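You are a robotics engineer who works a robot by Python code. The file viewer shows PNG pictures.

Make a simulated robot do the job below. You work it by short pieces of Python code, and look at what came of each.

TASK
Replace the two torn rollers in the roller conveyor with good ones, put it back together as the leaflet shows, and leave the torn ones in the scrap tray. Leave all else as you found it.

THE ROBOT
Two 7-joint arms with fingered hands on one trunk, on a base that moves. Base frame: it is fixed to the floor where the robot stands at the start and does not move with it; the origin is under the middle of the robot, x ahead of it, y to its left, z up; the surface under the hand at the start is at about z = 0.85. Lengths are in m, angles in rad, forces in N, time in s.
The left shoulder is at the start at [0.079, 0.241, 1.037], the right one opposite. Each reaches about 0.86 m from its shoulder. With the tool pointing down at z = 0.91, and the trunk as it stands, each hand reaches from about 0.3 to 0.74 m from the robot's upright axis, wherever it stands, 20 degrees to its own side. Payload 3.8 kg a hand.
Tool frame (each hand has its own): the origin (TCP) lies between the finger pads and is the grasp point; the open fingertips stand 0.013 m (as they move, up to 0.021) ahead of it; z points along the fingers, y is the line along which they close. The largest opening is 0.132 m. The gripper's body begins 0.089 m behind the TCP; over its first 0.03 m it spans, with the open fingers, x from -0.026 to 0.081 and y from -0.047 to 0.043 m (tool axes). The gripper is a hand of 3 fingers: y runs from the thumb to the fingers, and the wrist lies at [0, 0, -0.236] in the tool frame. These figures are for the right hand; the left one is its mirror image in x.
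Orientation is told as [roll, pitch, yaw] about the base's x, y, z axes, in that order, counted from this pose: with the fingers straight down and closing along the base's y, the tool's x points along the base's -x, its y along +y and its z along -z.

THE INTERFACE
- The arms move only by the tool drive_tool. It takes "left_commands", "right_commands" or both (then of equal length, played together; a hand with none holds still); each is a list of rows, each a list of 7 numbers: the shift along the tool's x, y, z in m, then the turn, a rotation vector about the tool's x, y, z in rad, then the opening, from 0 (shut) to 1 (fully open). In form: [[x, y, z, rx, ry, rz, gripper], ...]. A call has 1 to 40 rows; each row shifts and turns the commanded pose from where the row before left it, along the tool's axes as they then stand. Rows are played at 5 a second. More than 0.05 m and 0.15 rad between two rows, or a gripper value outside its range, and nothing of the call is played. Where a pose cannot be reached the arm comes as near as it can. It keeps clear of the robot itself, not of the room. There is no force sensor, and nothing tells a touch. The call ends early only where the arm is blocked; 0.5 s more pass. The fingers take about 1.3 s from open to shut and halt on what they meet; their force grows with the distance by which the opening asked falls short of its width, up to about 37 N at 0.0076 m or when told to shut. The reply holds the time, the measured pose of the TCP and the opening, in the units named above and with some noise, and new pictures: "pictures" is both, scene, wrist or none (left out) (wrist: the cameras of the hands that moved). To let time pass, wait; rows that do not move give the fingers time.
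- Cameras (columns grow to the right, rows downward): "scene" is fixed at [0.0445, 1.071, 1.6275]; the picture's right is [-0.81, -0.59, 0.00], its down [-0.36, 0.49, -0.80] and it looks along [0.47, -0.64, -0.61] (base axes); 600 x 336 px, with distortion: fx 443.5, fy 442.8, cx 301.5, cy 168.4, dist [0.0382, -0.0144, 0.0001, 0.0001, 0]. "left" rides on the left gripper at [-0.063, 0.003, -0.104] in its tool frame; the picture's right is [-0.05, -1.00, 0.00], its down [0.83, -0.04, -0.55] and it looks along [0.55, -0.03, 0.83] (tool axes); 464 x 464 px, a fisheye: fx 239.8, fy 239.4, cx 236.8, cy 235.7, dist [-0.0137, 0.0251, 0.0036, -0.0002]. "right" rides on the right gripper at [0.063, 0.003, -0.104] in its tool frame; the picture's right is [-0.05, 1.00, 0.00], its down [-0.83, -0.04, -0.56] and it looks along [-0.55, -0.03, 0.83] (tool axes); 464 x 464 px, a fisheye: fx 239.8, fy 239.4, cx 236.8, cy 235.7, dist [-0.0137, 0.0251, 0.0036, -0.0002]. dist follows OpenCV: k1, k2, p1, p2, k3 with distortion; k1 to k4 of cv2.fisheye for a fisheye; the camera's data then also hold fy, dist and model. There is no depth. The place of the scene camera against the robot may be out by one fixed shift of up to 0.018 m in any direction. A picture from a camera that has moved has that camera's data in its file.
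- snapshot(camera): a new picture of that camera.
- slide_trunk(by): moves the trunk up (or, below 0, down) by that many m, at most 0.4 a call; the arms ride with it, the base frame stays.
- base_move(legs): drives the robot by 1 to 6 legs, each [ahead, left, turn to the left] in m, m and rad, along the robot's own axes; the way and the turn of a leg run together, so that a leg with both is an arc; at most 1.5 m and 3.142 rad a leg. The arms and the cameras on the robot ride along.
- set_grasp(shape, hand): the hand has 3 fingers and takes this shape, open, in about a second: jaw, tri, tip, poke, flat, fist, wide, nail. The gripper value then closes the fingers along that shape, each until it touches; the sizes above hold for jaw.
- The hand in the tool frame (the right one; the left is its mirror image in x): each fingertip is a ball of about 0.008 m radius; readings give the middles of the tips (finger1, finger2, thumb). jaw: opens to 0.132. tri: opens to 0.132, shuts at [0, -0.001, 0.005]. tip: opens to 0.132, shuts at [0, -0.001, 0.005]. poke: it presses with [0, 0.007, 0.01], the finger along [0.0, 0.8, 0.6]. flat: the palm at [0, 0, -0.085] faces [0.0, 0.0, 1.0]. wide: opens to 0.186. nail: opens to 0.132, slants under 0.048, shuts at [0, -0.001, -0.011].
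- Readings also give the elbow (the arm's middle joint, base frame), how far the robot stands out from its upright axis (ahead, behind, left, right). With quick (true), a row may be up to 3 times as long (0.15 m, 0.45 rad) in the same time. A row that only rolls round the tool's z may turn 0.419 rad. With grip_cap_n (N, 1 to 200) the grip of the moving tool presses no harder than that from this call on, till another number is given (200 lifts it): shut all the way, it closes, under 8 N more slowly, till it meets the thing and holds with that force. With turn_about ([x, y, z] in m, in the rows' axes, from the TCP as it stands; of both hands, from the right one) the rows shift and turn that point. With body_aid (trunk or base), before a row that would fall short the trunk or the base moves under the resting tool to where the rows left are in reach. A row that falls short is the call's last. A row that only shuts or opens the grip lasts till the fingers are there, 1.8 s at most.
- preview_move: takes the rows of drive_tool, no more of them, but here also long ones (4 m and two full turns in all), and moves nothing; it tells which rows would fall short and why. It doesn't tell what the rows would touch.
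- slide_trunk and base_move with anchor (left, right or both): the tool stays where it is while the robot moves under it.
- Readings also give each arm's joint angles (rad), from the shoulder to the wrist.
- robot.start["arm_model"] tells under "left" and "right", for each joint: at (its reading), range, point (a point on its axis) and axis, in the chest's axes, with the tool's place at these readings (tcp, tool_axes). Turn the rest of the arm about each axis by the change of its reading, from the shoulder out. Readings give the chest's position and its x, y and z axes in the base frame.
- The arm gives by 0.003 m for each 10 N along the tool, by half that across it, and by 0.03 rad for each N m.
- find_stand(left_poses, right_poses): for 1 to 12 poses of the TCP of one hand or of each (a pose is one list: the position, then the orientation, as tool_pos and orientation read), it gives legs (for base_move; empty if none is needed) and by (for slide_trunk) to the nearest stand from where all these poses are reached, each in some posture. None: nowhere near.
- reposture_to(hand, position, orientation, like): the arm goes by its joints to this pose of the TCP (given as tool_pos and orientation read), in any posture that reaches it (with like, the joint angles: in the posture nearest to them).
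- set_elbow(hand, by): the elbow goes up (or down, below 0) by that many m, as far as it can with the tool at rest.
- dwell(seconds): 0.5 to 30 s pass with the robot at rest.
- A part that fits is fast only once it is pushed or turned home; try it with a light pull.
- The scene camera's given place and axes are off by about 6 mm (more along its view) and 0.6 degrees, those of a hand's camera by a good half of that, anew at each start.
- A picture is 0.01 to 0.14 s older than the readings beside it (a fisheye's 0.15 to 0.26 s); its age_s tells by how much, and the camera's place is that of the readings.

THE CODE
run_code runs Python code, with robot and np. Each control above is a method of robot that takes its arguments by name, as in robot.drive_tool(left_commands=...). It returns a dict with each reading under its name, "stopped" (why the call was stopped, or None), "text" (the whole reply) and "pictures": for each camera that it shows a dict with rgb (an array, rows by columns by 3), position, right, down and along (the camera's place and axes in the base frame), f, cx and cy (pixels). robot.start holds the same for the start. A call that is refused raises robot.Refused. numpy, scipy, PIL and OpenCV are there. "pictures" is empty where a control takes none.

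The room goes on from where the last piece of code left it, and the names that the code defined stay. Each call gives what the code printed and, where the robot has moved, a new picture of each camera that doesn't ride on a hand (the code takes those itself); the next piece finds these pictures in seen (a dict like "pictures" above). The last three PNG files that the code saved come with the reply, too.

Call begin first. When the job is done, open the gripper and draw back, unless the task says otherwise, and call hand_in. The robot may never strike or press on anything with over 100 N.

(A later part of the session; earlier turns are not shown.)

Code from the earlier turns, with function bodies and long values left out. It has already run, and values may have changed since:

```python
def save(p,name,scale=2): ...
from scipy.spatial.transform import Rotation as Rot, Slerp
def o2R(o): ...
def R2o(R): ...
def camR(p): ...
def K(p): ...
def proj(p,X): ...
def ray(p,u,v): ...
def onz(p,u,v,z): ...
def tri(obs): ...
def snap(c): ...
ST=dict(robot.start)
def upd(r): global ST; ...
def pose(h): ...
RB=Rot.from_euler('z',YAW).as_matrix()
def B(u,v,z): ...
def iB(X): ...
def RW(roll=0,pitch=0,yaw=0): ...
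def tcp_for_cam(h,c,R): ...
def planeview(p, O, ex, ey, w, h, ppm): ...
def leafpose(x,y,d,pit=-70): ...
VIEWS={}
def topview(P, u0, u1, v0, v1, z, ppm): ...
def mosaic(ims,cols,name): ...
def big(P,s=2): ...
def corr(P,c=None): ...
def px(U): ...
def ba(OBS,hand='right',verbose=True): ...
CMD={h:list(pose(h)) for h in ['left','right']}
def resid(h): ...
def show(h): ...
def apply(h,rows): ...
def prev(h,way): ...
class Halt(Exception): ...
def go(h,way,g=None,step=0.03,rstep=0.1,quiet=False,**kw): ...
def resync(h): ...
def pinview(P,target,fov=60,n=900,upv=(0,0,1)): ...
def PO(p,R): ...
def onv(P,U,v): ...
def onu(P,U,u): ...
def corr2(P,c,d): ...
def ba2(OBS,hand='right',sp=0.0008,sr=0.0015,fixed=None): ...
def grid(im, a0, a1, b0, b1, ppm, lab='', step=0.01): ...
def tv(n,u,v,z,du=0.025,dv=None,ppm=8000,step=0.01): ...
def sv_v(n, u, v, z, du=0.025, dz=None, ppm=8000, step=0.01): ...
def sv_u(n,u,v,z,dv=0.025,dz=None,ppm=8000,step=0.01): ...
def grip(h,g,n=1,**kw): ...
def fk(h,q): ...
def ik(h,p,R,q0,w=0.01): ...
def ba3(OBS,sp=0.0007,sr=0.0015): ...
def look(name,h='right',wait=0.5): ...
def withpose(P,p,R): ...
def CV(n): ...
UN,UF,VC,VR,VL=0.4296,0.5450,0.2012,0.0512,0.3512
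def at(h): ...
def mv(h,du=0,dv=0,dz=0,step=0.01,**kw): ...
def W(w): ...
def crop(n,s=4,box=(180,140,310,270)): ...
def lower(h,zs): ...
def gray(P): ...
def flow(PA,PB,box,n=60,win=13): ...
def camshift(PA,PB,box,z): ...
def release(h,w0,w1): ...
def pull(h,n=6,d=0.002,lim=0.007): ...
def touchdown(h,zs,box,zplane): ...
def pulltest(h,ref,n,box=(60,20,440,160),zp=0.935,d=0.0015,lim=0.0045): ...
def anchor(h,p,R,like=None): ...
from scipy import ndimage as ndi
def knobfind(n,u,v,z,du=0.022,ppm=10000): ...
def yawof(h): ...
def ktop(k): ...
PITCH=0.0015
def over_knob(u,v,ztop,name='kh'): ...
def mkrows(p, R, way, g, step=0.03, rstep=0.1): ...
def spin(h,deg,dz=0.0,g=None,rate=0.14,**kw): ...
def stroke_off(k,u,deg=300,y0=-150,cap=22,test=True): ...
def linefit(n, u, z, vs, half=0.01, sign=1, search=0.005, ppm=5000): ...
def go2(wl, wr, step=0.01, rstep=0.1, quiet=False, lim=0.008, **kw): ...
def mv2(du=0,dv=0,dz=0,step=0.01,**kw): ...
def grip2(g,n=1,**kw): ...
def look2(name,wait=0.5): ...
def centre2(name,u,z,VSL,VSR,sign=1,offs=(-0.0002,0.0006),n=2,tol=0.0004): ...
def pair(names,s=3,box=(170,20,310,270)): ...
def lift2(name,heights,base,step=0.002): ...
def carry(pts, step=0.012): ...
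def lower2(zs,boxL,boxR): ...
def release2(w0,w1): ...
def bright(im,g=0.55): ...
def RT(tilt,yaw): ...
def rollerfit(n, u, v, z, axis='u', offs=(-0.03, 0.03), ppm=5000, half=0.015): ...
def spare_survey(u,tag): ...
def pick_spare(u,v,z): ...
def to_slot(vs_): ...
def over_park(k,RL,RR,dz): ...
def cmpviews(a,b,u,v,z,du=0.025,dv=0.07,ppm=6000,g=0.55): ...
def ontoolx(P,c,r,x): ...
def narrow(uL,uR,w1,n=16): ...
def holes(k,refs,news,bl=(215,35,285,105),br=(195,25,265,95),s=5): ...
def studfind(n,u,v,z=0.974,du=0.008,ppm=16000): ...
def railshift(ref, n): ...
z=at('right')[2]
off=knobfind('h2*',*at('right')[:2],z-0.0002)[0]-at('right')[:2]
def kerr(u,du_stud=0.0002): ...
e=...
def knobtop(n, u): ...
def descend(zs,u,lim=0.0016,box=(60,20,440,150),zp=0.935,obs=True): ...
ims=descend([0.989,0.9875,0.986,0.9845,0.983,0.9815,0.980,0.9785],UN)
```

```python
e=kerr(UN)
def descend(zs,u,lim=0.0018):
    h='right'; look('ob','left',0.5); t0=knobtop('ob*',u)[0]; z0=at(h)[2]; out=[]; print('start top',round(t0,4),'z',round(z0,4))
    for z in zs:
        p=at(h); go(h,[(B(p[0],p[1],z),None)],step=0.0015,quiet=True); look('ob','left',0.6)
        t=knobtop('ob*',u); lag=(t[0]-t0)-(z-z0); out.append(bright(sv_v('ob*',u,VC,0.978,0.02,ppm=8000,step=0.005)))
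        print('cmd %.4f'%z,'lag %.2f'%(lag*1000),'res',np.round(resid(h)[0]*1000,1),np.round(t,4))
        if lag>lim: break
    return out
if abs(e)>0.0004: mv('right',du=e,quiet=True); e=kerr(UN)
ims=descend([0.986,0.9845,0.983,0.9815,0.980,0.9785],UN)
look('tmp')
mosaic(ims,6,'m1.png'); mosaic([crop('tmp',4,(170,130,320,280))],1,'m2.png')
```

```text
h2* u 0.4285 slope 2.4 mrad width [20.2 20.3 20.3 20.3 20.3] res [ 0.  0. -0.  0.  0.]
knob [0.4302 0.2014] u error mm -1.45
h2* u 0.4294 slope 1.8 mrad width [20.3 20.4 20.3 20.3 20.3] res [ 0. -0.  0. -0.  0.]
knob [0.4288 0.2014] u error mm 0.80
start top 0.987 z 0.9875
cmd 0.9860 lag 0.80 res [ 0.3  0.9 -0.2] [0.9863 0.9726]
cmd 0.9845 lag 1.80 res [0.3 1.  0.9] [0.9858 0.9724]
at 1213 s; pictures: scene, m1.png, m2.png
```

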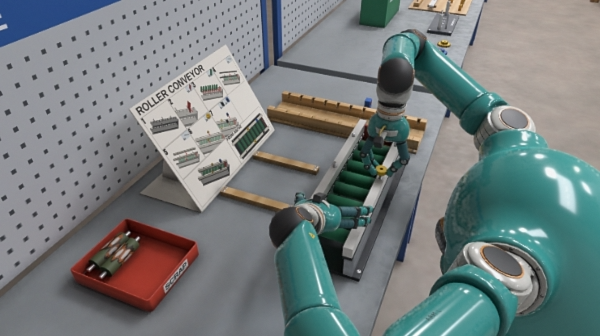

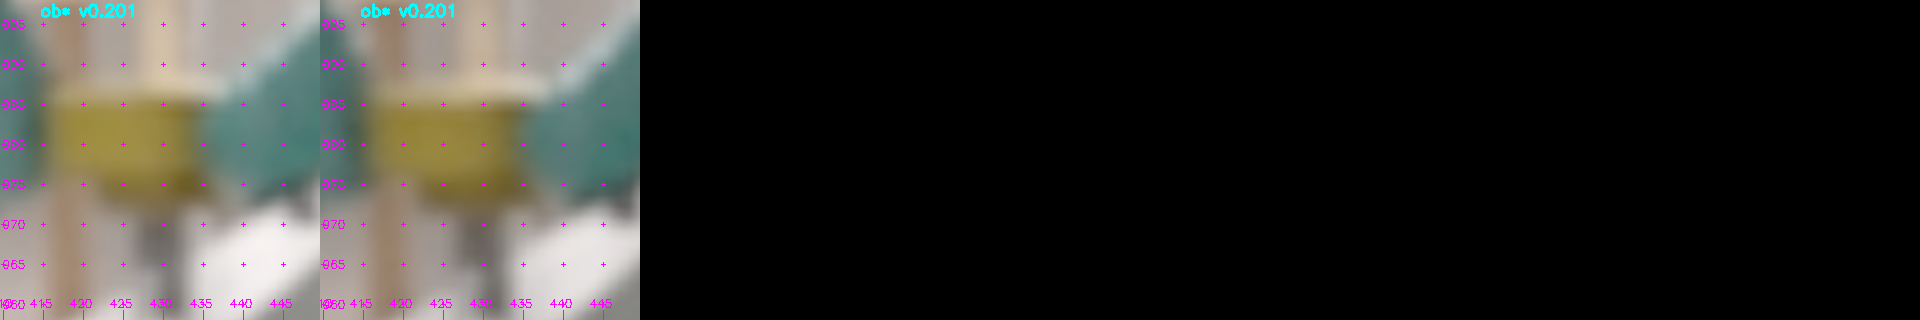

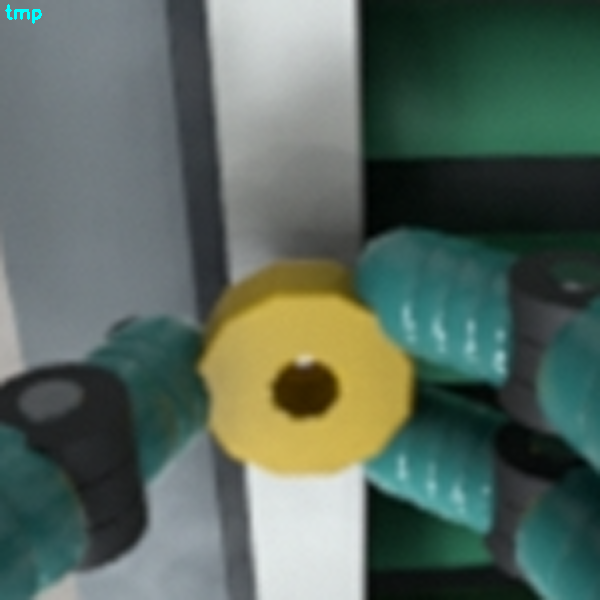

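```python
e=kerr(UN)
def rollv(n,u,vs=(0.2262,0.2762)):
    # centre of the rollers (edges seen at the axle height), for the v position of the camera
    P=CV(n); out=[]
    for v in vs:
        ppm=8000; im=topview(P,u-0.01,u+0.01,v-0.024,v+0.024,0.9175,ppm).astype(float)
        g=(im[...,1]-(im[...,0]+im[...,2])/2).mean(0)[::-1]; vv=v-0.024+(np.arange(len(g))+.5)/ppm
        d=np.gradient(ndi.gaussian_filter1d(g,3)); i=np.argmax(d*(vv<v-0.008)); j=np.argmin(d*(vv>v+0.008)); out.append((round(vv[i],4),round(vv[j],4),round((vv[i]+vv[j])/2,4)))
    return out
for n in ('h*','h2*','knobN_up2*'): print(n,rollv(n,0.48))
mosaic([tv('h*',0.47,0.25,0.9175,0.04,0.06,ppm=7000),tv('h2*',0.47,0.25,0.9175,0.04,0.06,ppm=7000)],2,'m1.png')
mosaic([bright(crop('h2',12,(215,195,275,255)),0.8),bright(crop('knobF_closed',12,(215,195,275,255)),0.8)],2,'m2.png')
```

```text
h2* u 0.4286 slope 1.4 mrad width [20.1 20.1 20.  20.  20. ] res [ 0. -0.  0.  0. -0.]
knob [0.4289 0.2016] u error mm -0.04
h* [(np.float64(0.2106), np.float64(0.2408), np.float64(0.2257)), (np.float64(0.2608), np.float64(0.2904), np.float64(0.2756))]
h2* [(np.float64(0.2103), np.float64(0.2404), np.float64(0.2253)), (np.float64(0.26), np.float64(0.2894), np.float64(0.2747))]
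knobN_up2* [(np.float64(0.2103), np.float64(0.241), np.float64(0.2256)), (np.float64(0.2536), np.float64(0.2863), np.float64(0.2699))]
at 1213 s; pictures: scene, m1.png, m2.png
```

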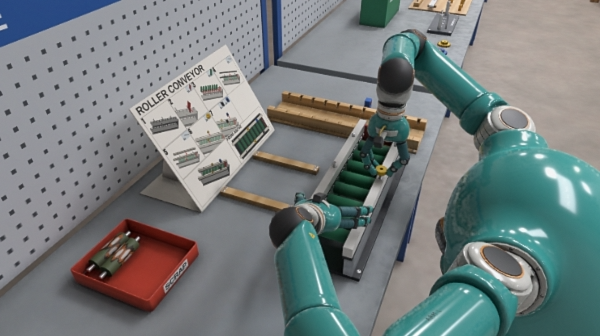

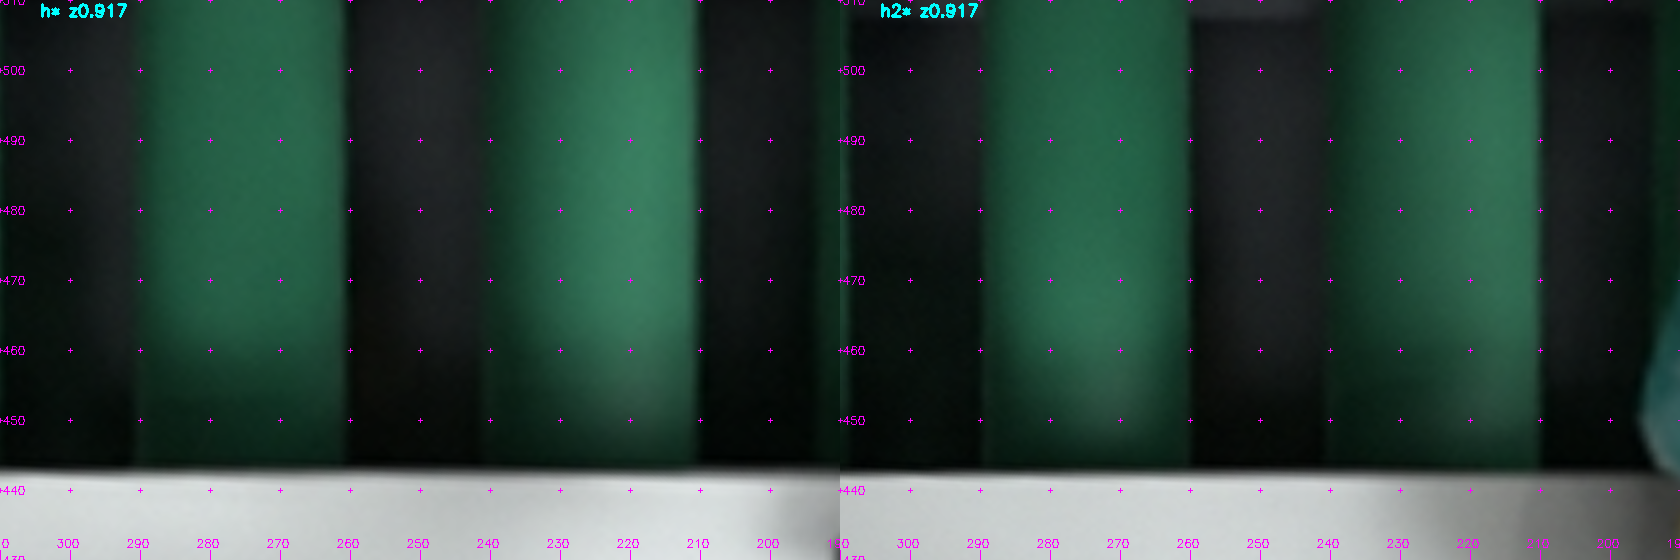

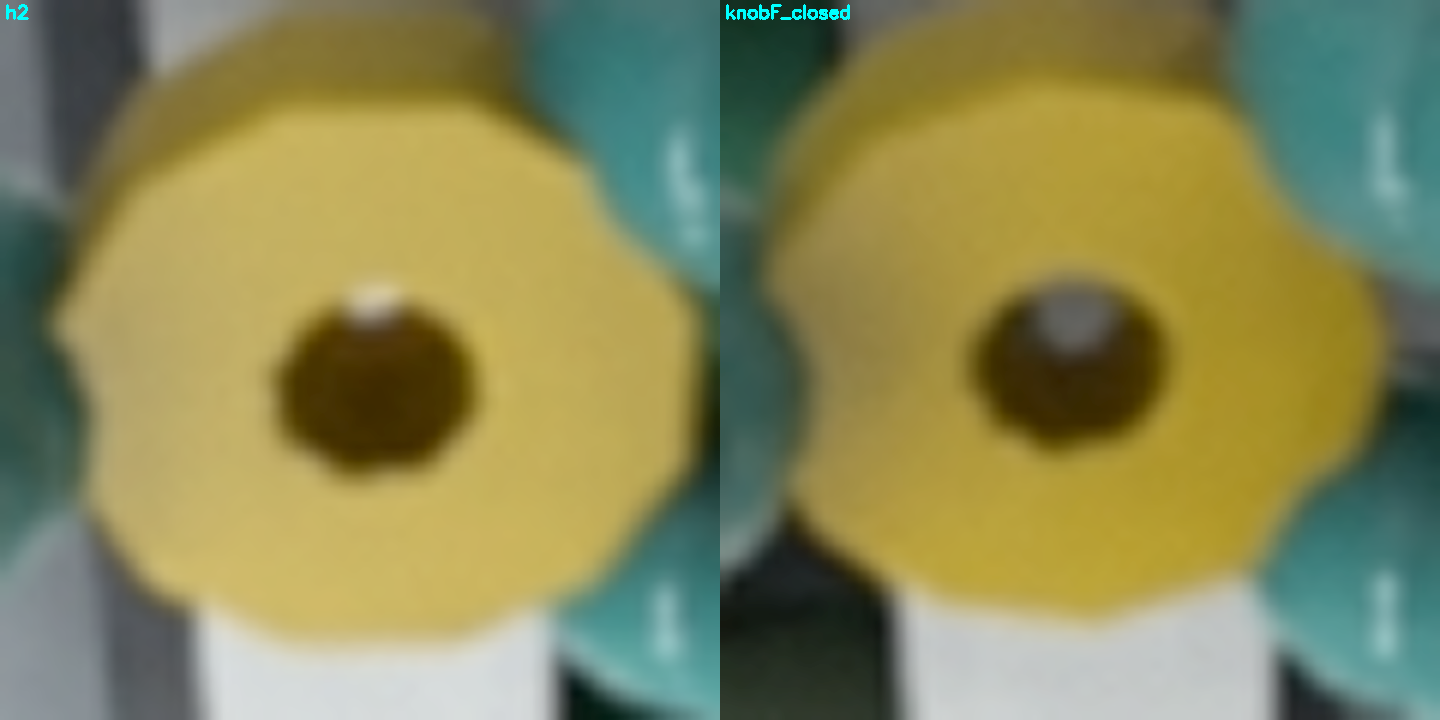

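```python
mv('right',dz=0.0012,step=0.001,quiet=True)
mv('right',dv=-0.001,step=0.0005,quiet=True)
look('h2',wait=0.6); print(rollv('h2*',0.48)); print(at('right'))
ims=descend([0.9845,0.983,0.9815,0.980,0.9785],UN)
look('tmp')
mosaic(ims,5,'m1.png'); mosaic([bright(crop(n,10,(215,195,275,255)),0.8) for n in ('h2','tmp')],2,'m2.png')
```

```text
[(np.float64(0.2114), np.float64(0.2415), np.float64(0.2264)), (np.float64(0.2614), np.float64(0.291), np.float64(0.2762))]
[0.4265 0.2009 0.9857]
start top 0.9864 z 0.9857
cmd 0.9845 lag -1.10 res [0.2 0.2 0.1] [0.9841 0.9703]
cmd 0.9830 lag -1.30 res [ 0.9  0.9 -0.2] [0.9824 0.9692]
cmd 0.9815 lag -1.40 res [ 0.6  0.3 -1.1] [0.9808 0.9679]
cmd 0.9800 lag -1.60 res [ 0.6  0.  -0.6] [0.9791 0.9666]
cmd 0.9785 lag -2.20 res [ 0.5  1.1 -0. ] [0.977  0.9647]
at 1222 s; pictures: scene, m1.png, m2.png
```

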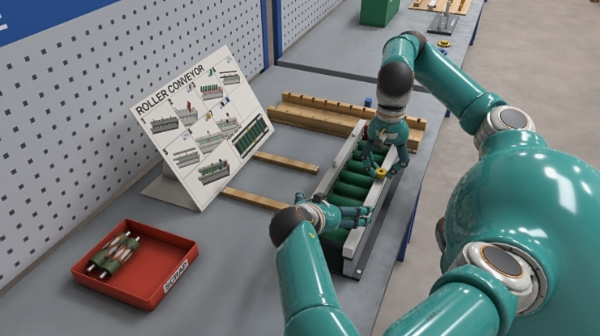

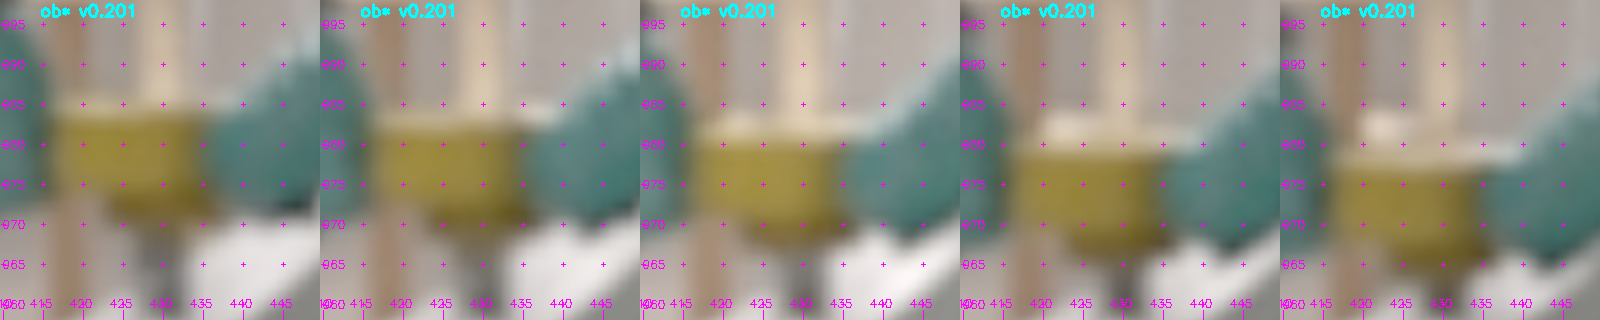

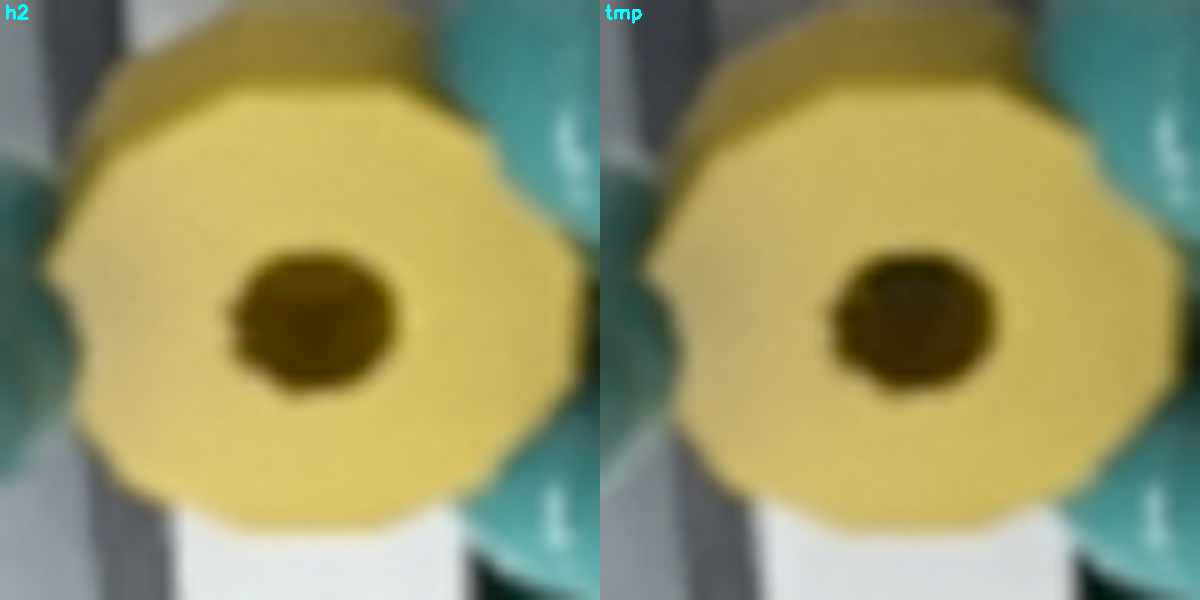

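```python
print('seated ref',knobtop('ob0*',UN),knobtop('ob12*',UN),knobtop('ob40*',UN))
ims=descend([0.9775,0.9765,0.9755],UN,lim=0.0013)
look('tmp')
mosaic(ims+[bright(sv_v('ob40*',UN,VC,0.978,0.02,ppm=8000,step=0.005))],5,'m1.png'); mosaic([bright(crop(n,10,(215,195,275,255)),0.8) for n in ('tmp','knobF_closed')],2,'m2.png')
```

```text
seated ref (np.float64(0.9718), np.float64(0.9603)) (np.float64(0.9705), np.float64(0.9595)) (np.float64(0.9708), np.float64(0.9595))
start top 0.9771 z 0.9785
cmd 0.9775 lag 0.10 res [ 1.1  0.3 -0.1] [0.9762 0.9635]
cmd 0.9765 lag 1.20 res [1.  0.3 0.7] [0.9763 0.9636]
cmd 0.9755 lag 2.00 res [0.9 0.1 1.6] [0.9761 0.9635]
at 1226 s; pictures: scene, m1.png, m2.png
```

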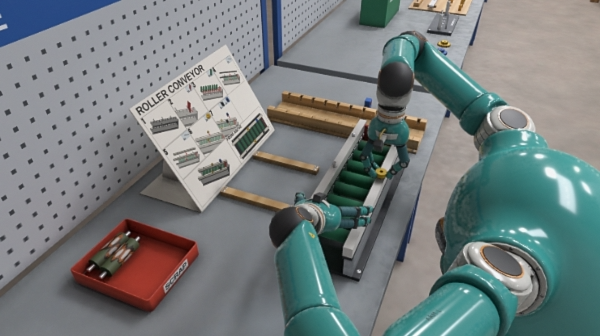

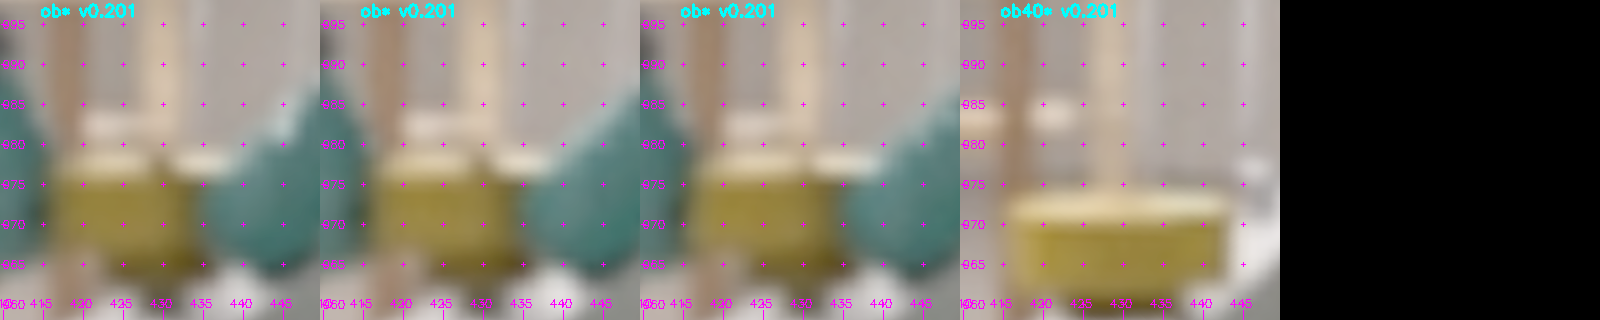

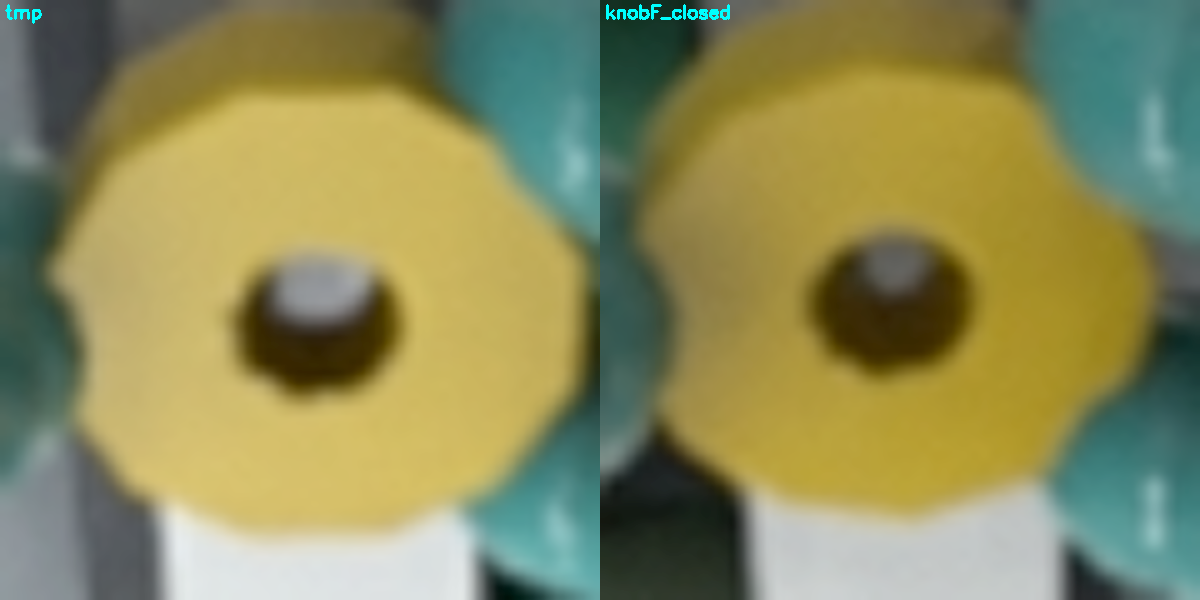

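```python
def spin_about(h,c,deg,dz=0.0,rate=0.13):
    p,R=CMD[h]; C=B(c[0],c[1],iB(p)[2]); n=int(np.ceil(abs(np.radians(deg))/rate)); way=[]
    for i in range(1,n+1):
        Q=Rot.from_euler('z',np.radians(deg*i/n)).as_matrix(); way.append((C+Q@(p-C)+[0,0,dz*i/n],Q@R))
    go(h,way,rstep=0.14,quiet=True)
h='right'
mv(h,dz=0.0007,quiet=True)
kc=knobfind('tmp*',UN,VC,0.9763)[0]; print(kc,at(h))
spin_about(h,kc,-60,dz=-0.0003)
look('kc'); look('ob','left'); print(knobtop('ob*',UN)); show(h)
grip(h,W(0.045)); mv(h,dz=0.025,step=0.008,quiet=True)
look('kd'); look('ob','left'); print(knobtop('ob*',UN))
ON={'N':60}
mosaic([crop('kc',4,(170,130,320,280)),crop('kd',4,(170,130,320,280)),bright(sv_v('ob*',UN,VC,0.978,0.02,ppm=12000,step=0.005))],3,'m1.png')
```

```text
[0.429  0.2013] [0.4265 0.2009 0.9762]
(np.float64(0.9755), np.float64(0.9619))
right uvz [0.4281 0.2034 0.9776] res mm [0.7 0.  1.7] mrad [-2. -2.  6.] w 0.018 q [ 2.36  1.13 -1.2   2.28  2.09 -1.6   2.76] t 1229.5
right g 0.341 w 0.0443 tips [[11.6, 30.6, 5.0], [-11.4, 30.8, 5.4], [-0.1, -30.6, 4.4]]
(np.float64(0.9758), np.float64(0.9633))
at 1233 s; pictures: scene, m1.png
```

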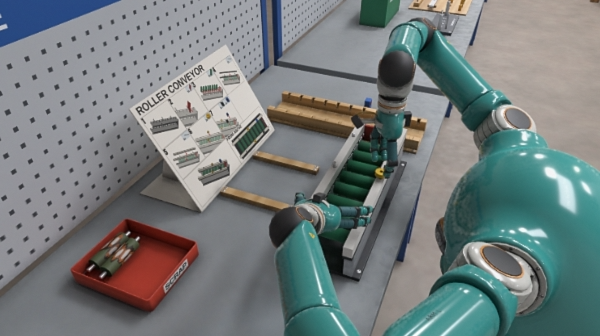

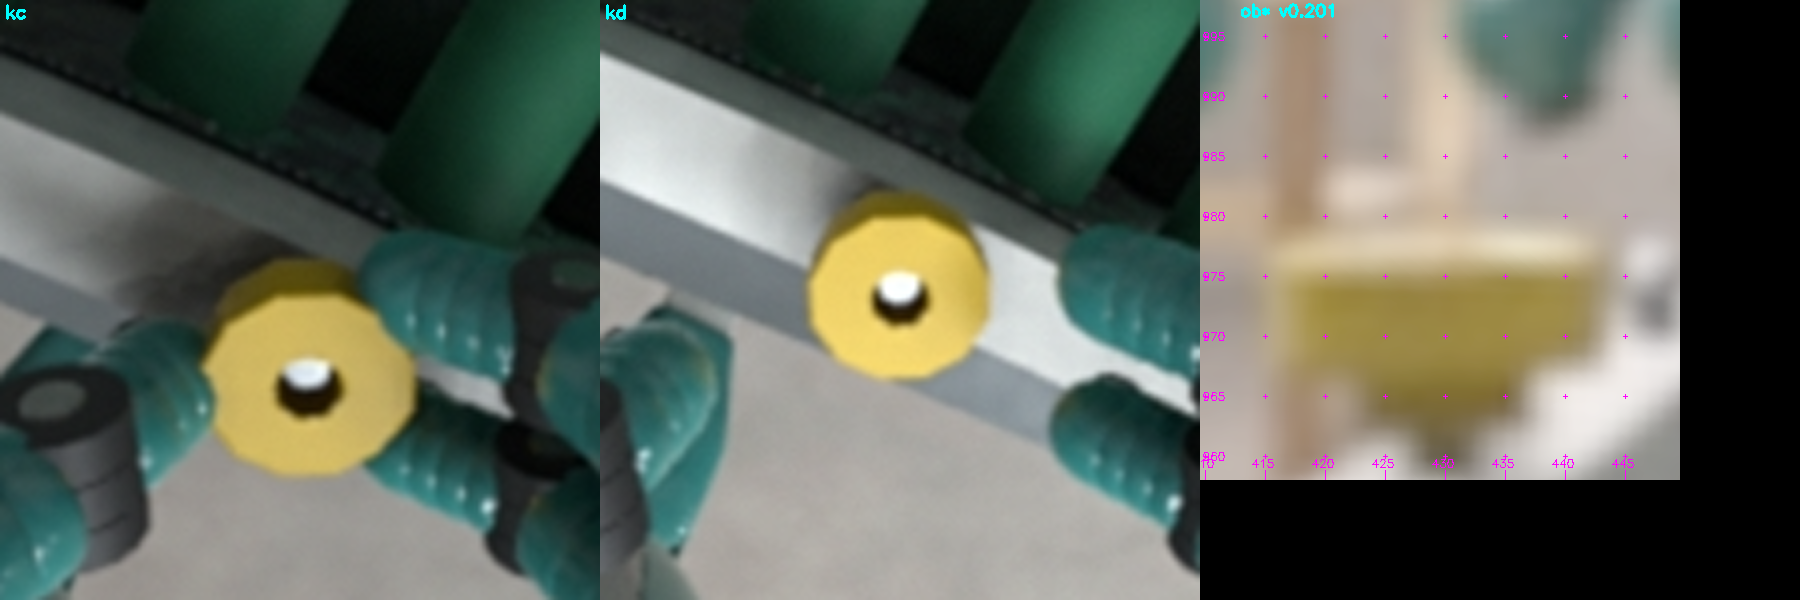

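```python
def kangle(n,u,zt):
    # turn of the 12-sided knob against the hand (deg, mod 30), from the outline of its top face
    P=CV(n+'*'); c=knobfind(n+'*',u,VC,zt)[0]; du=0.018; ppm=12000
    im=topview(P,c[0]-du,c[0]+du,c[1]-du,c[1]+du,zt,ppm).astype(float)
    y=ndi.gaussian_filter((im[...,0]+im[...,1])/2-0.3*im[...,2],1.5)
    yaw=np.degrees(R2o(RB.T@VIEWS[n]['cmd'][1])[2])
    A=np.radians(np.arange(0,360,2.)); rr=np.arange(0.0105,0.0155,0.00005); out=[]
    yel=(im[...,0]+im[...,1])/2-im[...,2]; yel=ndi.gaussian_filter(yel,1.5); top=np.percentile(yel[yel>30],75)
    for a in A:
        aa=a+np.radians(yaw); pu=rr*np.cos(aa); pv=rr*np.sin(aa)
        s=ndi.map_coordinates(yel,[(du-pu)*ppm-.5,(du-pv)*ppm-.5],order=1)
        g=-np.gradient(s); w=np.clip(g-0.4*g.max(),0,None); out.append((rr*w).sum()/w.sum())
    out=np.array(out); base=ndi.uniform_filter1d(out,15,mode='wrap'); d=np.clip(out-base,-0.0003,0.0003)
    f=(d*np.exp(12j*A)).mean()
    return np.degrees(np.angle(f))/12%30,abs(f)*2000
def stroke_on(k,u,zt,deg=300,y0=150,cap=18,chunk=300,press=0.0007,letgo=True):
    h='right'; y=yawof(h)
    if abs(y-y0)>0.5: spin(h,y0-y,quiet=True)
    c=over_knob(u,VC,zt); z=max(0.9742,zt+0.0003)
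    assert np.linalg.norm(c-[u,VC])<0.005,c
    go(h,[(B(*c,z+0.01),None)],step=0.007,quiet=True)
    c=over_knob(u,VC,zt); assert np.linalg.norm(c-[u,VC])<0.005,c
    go(h,[(B(*c,z),None)],step=0.005,quiet=True); look('ka')
    f=knobfind('ka*',u,VC,zt); print('centre err mm',np.round((f[0]-c)*1000,1))
    grip(h,0,grip_cap_n=cap); look('kb'); a0=kangle('kb',u,zt); print('angle',np.round(a0,2)); pics=[crop('kb',3,(190,170,300,270))]
    if z>0.9742+press: mv(h,dz=-press,quiet=True)
    c=knobfind('kb*',u,VC,zt)[0]; c=(c+at(h)[:2])/2
    done=0
    while done<deg-0.1:
        d=min(chunk,deg-done); dz=max(-d/360*PITCH,0.9742-at(h)[2]); spin_about(h,c,-d,dz=min(dz,0)); done+=d; ON[k]+=d; zt-=d/360*PITCH; zt=max(zt,0.9727)
        look('kc'); a=kangle('kc',u,zt); slip=(a[0]-a0[0]+15)%30-15
        print('turned',ON[k],'angle',np.round(a,2),'slip %.1f'%slip,'w',ST['right_gripper_width'],'res',np.round(resid(h)[0]*1000,1),np.round(resid(h)[1][2]*1000))
        pics.append(crop('kc',3,(190,170,300,270)))
        if chunk<deg and abs(slip)>5: print('slips'); break
    if letgo:
        grip(h,W(0.045)); mv(h,dz=0.025,step=0.008,quiet=True)
        look('ob','left'); t=knobtop('ob*',u); print('side view top',np.round(t,4)); pics.append(bright(sv_v('ob*',u,VC,0.972,0.018,ppm=8300,step=0.005)))
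    return pics
print(kangle('kc',UN,0.9775),kangle('tmp',UN,0.9775),kangle('knobF_closed',UF,0.98))
p1=stroke_on('N',UN,0.9777)
p2=stroke_on('N',UN,0.9765)
mosaic(p1+p2,3,'m1.png')
```

```text
(np.float64(14.179456423782804), np.float64(0.11687308348616642)) (np.float64(13.248960415562806), np.float64(0.1466376711017929)) (np.float64(4.545689140167259), np.float64(0.0846780332033533))
centre err mm [-0.7 -0.8]
right g 0 w 0.0187 tips [[12.7, 18.6, 5.1], [-11.8, 18.2, 5.0], [-0.2, -17.2, 4.3]]
angle [11.93  0.06]
turned 360 angle [11.6   0.09] slip -0.3 w 0.0187 res [-0.8  2.3  1.2] 1.0
right g 0.341 w 0.0458 tips [[12.1, 30.0, 5.5], [-12.5, 30.1, 5.6], [0.2, -32.4, 4.1]]
side view top [0.9749 0.9625]
centre err mm [-0.1 -0.3]
right g 0 w 0.0203 tips [[11.8, 16.9, 5.4], [-12.2, 15.9, 5.0], [0.4, -20.7, 4.2]]
angle [11.85  0.11]
turned 660 angle [10.43  0.13] slip -1.4 w 0.0185 res [-1.3 -0.2  0.6] 7.0
right g 0.341 w 0.0439 tips [[12.1, 29.6, 5.5], [-11.7, 29.8, 4.8], [0.1, -31.5, 4.0]]
side view top [0.9737 0.9619]
at 1288 s; pictures: scene, m1.png
```

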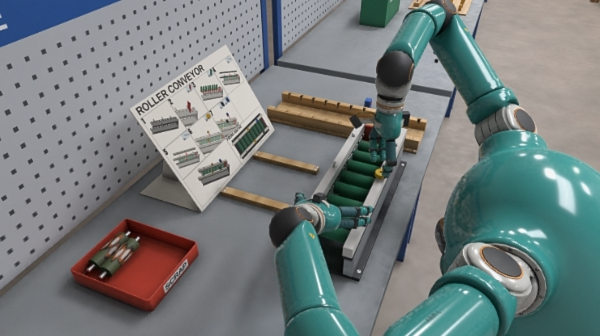

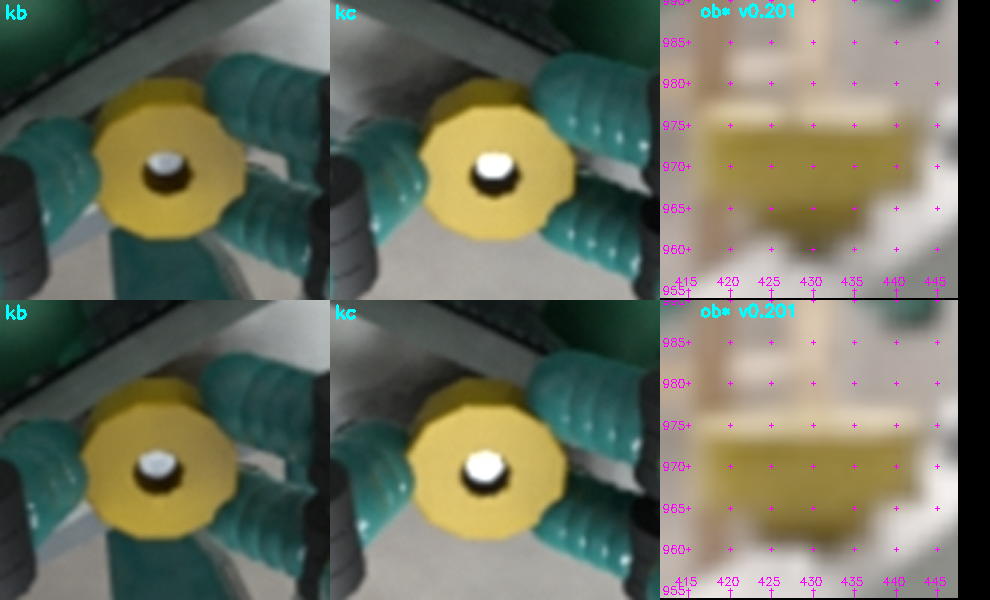

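```python
p1=stroke_on('N',UN,0.9752)
p2=stroke_on('N',UN,0.9740,chunk=50)
mosaic(p1+p2,6,'m1.png')
```

```text
centre err mm [-1.  -0.5]
right g 0 w 0.0204 tips [[11.5, 15.2, 4.9], [-11.8, 16.6, 4.6], [-0.3, -16.9, 2.9]]
angle [12.41  0.11]
turned 960 angle [16.77  0.12] slip 4.4 w 0.0182 res [-0.4  0.2 -0.5] 17.0
right g 0.341 w 0.0436 tips [[12.0, 30.0, 5.0], [-12.1, 29.5, 5.3], [-0.2, -31.1, 3.5]]
side view top [0.9729 0.9612]
centre err mm [-0.7 -1. ]
right g 0 w 0.018 tips [[11.9, 17.7, 5.4], [-11.6, 16.8, 5.8], [-0.1, -16.4, 3.5]]
angle [15.03  0.09]
turned 1010 angle [15.45  0.06] slip 0.4 w 0.018 res [ 1.3  0.5 -0.1] 19.0
turned 1060 angle [14.11  0.09] slip -0.9 w 0.018 res [ 0.7 -0.2 -0.5] 15.0
turned 1110 angle [14.01  0.11] slip -1.0 w 0.018 res [ 0.9 -0.6 -1.3] 9.0
turned 1160 angle [12.86  0.12] slip -2.2 w 0.0182 res [-0.4 -0.8 -0.8] 12.0
turned 1210 angle [13.73  0.09] slip -1.3 w 0.0183 res [-1.1  0.3 -0.6] 16.0
turned 1260 angle [13.46  0.08] slip -1.6 w 0.0183 res [-1.2  1.2 -1.1] 19.0
right g 0.341 w 0.0453 tips [[12.2, 30.6, 4.9], [-11.9, 30.4, 5.4], [-0.6, -31.9, 3.7]]
side view top [0.9717 0.9599]
at 1348 s; pictures: scene, m1.png
```

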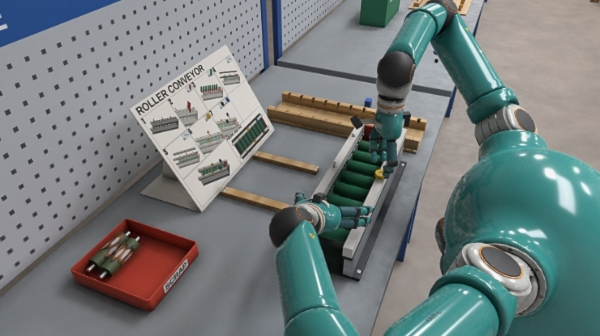

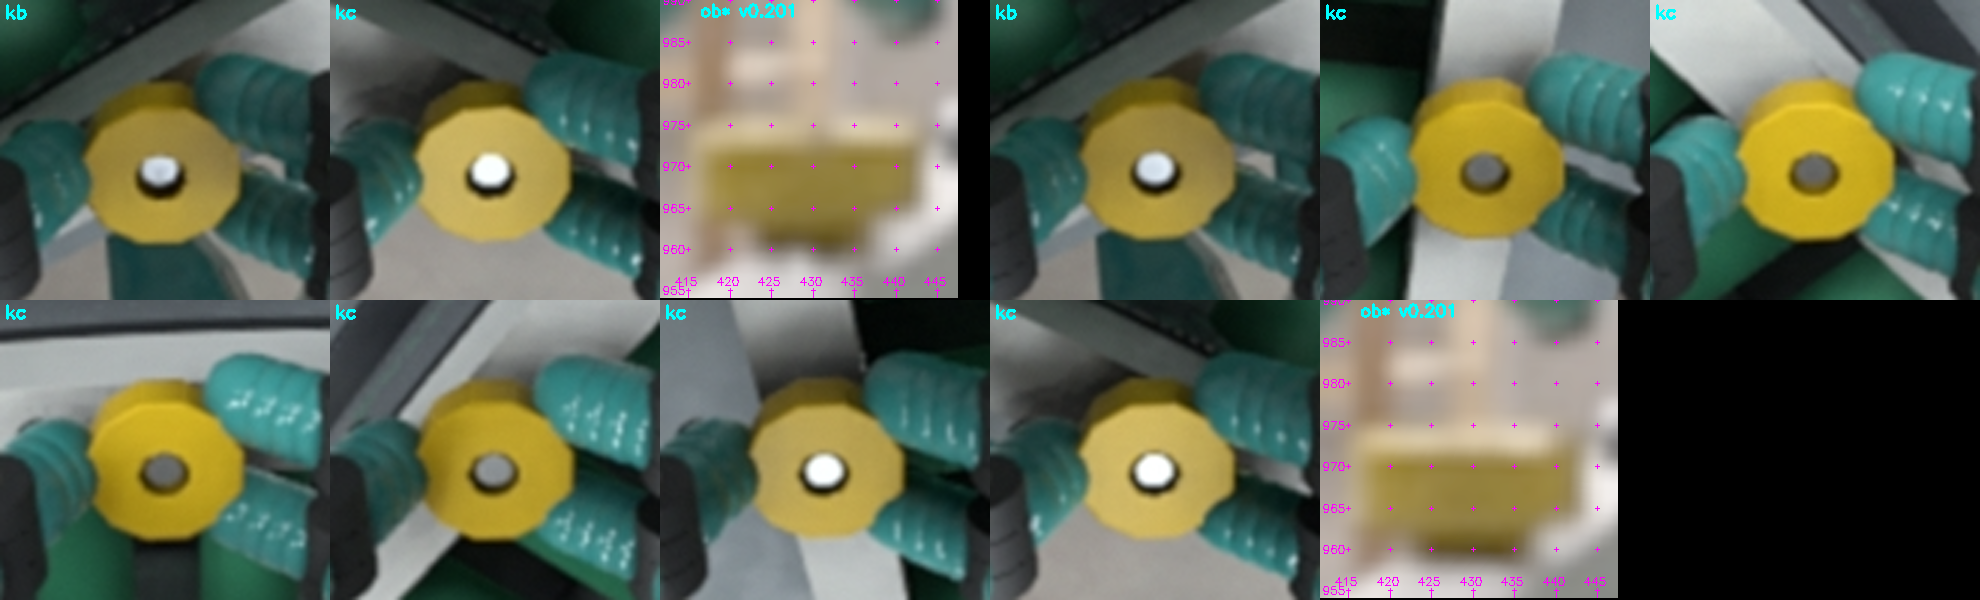

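```python
show('right')
p2=stroke_on('N',UN,0.9733,chunk=40,deg=280,cap=20,letgo=False)
look('ob','left'); print(knobtop('ob*',UN)); show('right')
mosaic(p2,4,'m1.png')
```

```text
right uvz [0.4293 0.202  0.9981] res mm [-0.3  0.  -1.1] mrad [ 4.  1. 20.] w 0.0448 q [ 2.7   1.19 -1.54  2.24  2.22 -1.45  2.58] t 1347.7
centre err mm [ 0.8 -1.4]
right g 0 w 0.021 tips [[12.6, 18.6, 4.5], [-11.9, 16.7, 4.6], [0.7, -21.3, 4.9]]
angle [14.98  0.15]
turned 1300 angle [11.15  0.08] slip -3.8 w 0.0205 res [-0.3  2.  -0.3] 26.0
turned 1340 angle [9.98 0.09] slip -5.0 w 0.0205 res [0.4 1.4 0.4] 20.0
turned 1380 angle [9.58 0.09] slip -5.4 w 0.0205 res [ 0.4  0.2 -0.6] 20.0
slips
(np.float64(1.0), np.float64(0.9786))
right uvz [0.4312 0.2014 0.9736] res mm [ 0.4  0.2 -0.6] mrad [ 3. -4. 20.] w 0.0205 q [ 2.42  1.16 -1.29  2.28  2.1  -1.54 -0.44] t 1369.3
at 1369 s; pictures: scene, m1.png
```

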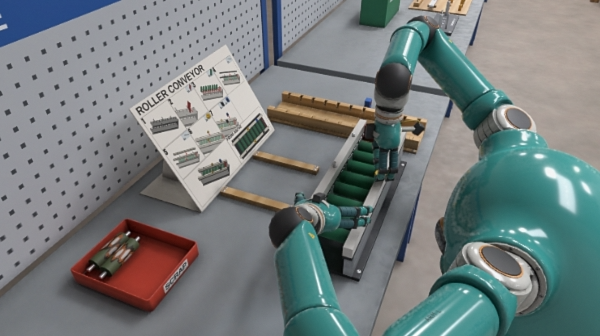

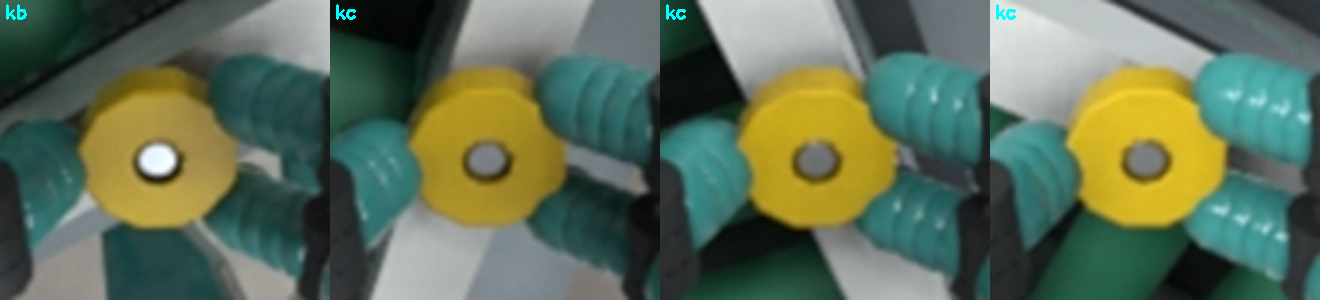

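```python
def tighten(k,u,n,d=20,zt=0.9728,stop=2):
    h='right'; look('kc'); a0=kangle('kc',u,zt)[0]; c=(knobfind('kc*',u,VC,zt)[0]+at(h)[:2])/2; pics=[crop('kc',3,(190,170,300,270))]; ns=0
    for i in range(n):
        spin_about(h,c,-d,rate=0.09); ON[k]+=d; look('kc'); a=kangle('kc',u,zt); slip=(a[0]-a0+15)%30-15; a0=a[0]
        print('turned',ON[k],'yaw %.0f'%yawof(h),'angle',np.round(a,2),'slip %.1f'%slip,'w',ST['right_gripper_width'],'res',np.round(resid(h)[0]*1000,1),np.round(resid(h)[1][2]*1000),'tips y',np.round(np.array(ST['right_fingertips'])[:,:2]*1000,1).tolist())
        pics.append(crop('kc',3,(190,170,300,270)))
        if abs(slip)>4.5:
            ns+=1
            if ns>=stop: break
    return pics
p=tighten('N',UN,9)
mosaic(p,5,'m1.png')
```

```text
turned 1400 yaw 10 angle [9.73 0.1 ] slip 0.1 w 0.0204 res [ 0.3 -0.1 -0.7] 20.0 tips y [[12.3, 16.8], [-12.2, 15.3], [0.4, -18.7]]
turned 1420 yaw -10 angle [9.08 0.1 ] slip -0.6 w 0.0201 res [ 0.9 -2.1 -0. ] 17.0 tips y [[12.3, 16.8], [-11.8, 15.7], [0.4, -18.7]]
turned 1440 yaw -30 angle [9.1 0.1] slip 0.0 w 0.0198 res [ 0.8 -2.4  0.2] 20.0 tips y [[11.8, 16.6], [-12.0, 14.1], [0.4, -18.7]]
turned 1460 yaw -50 angle [10.37  0.1 ] slip 1.3 w 0.0198 res [ 0.  -0.8 -1.1] 20.0 tips y [[11.8, 16.6], [-12.0, 14.1], [0.4, -18.7]]
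turned 1480 yaw -70 angle [12.2  0.1] slip 1.8 w 0.0197 res [-0.4 -1.  -1.3] 19.0 tips y [[11.8, 16.6], [-12.0, 14.1], [0.4, -18.7]]
turned 1500 yaw -90 angle [12.81  0.1 ] slip 0.6 w 0.0197 res [-0.8 -1.7 -0.1] 23.0 tips y [[11.8, 16.6], [-12.0, 14.1], [0.4, -18.7]]
turned 1520 yaw -110 angle [21.45  0.07] slip 8.6 w 0.0195 res [-2.  -1.2 -0.3] 28.0 tips y [[11.8, 16.6], [-11.5, 15.0], [0.4, -18.7]]
turned 1540 yaw -130 angle [6.07 0.1 ] slip 14.6 w 0.0198 res [ 0.2  2.4 -0.8] 28.0 tips y [[12.5, 14.1], [-12.4, 14.4], [0.4, -18.7]]
at 1383 s; pictures: scene, m1.png
```

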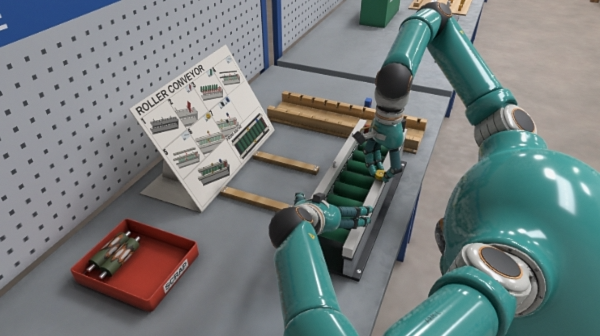

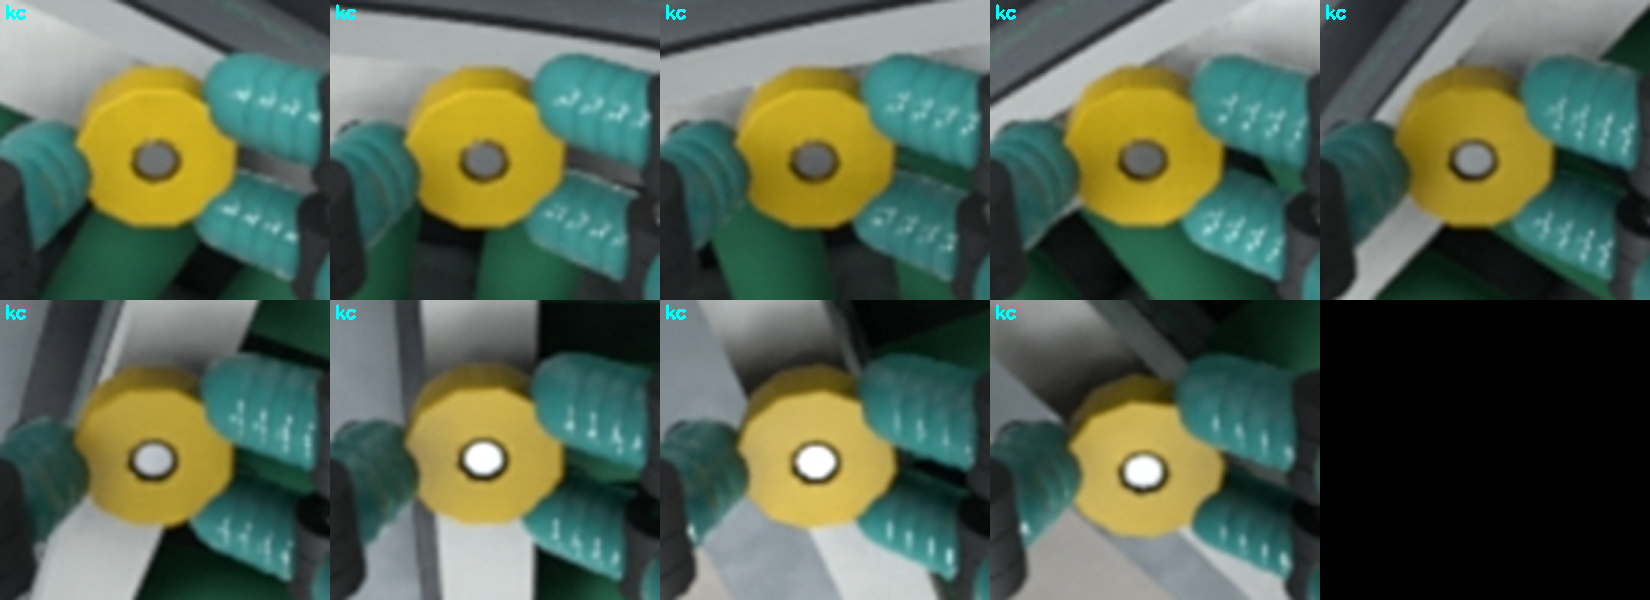

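```python
grip('right',0,grip_cap_n=27)
p=tighten('N',UN,2,d=10,stop=3)
grip('right',W(0.045)); mv('right',dz=0.03,step=0.008,quiet=True)
look('kd'); look('ob','left'); print(knobtop('ob*',UN),knobtop('ob40*',UN)); VIEWS['obN_done']=VIEWS['ob']
mosaic(p+[crop('kd',3,(190,150,300,250))],4,'m1.png')
mosaic([bright(sv_v(n,UN,VC,0.968,0.025,ppm=12000,step=0.005)) for n in ('ob*','ob0*','ob40*')],3,'m2.png')
```

```text
right g 0 w 0.0193 tips [[12.5, 14.1, 4.5], [-12.4, 14.4, 5.3], [0.0, -17.7, 4.0]]
turned 1550 yaw -140 angle [6.18 0.09] slip 0.7 w 0.0192 res [ 0.2  2.6 -0.9] 25.0 tips y [[12.5, 14.1], [-12.4, 14.4], [0.0, -17.7]]
turned 1560 yaw -150 angle [7.54 0.09] slip 1.4 w 0.0192 res [ 0.4  2.7 -0.9] 27.0 tips y [[11.8, 13.7], [-12.4, 14.4], [0.0, -17.7]]
right g 0.341 w 0.0454 tips [[11.5, 29.8, 5.1], [-11.8, 29.8, 5.5], [-0.3, -31.9, 4.0]]
(np.float64(0.9708), np.float64(0.9596)) (np.float64(0.9708), np.float64(0.9595))
at 1390 s; pictures: scene, m1.png, m2.png
```

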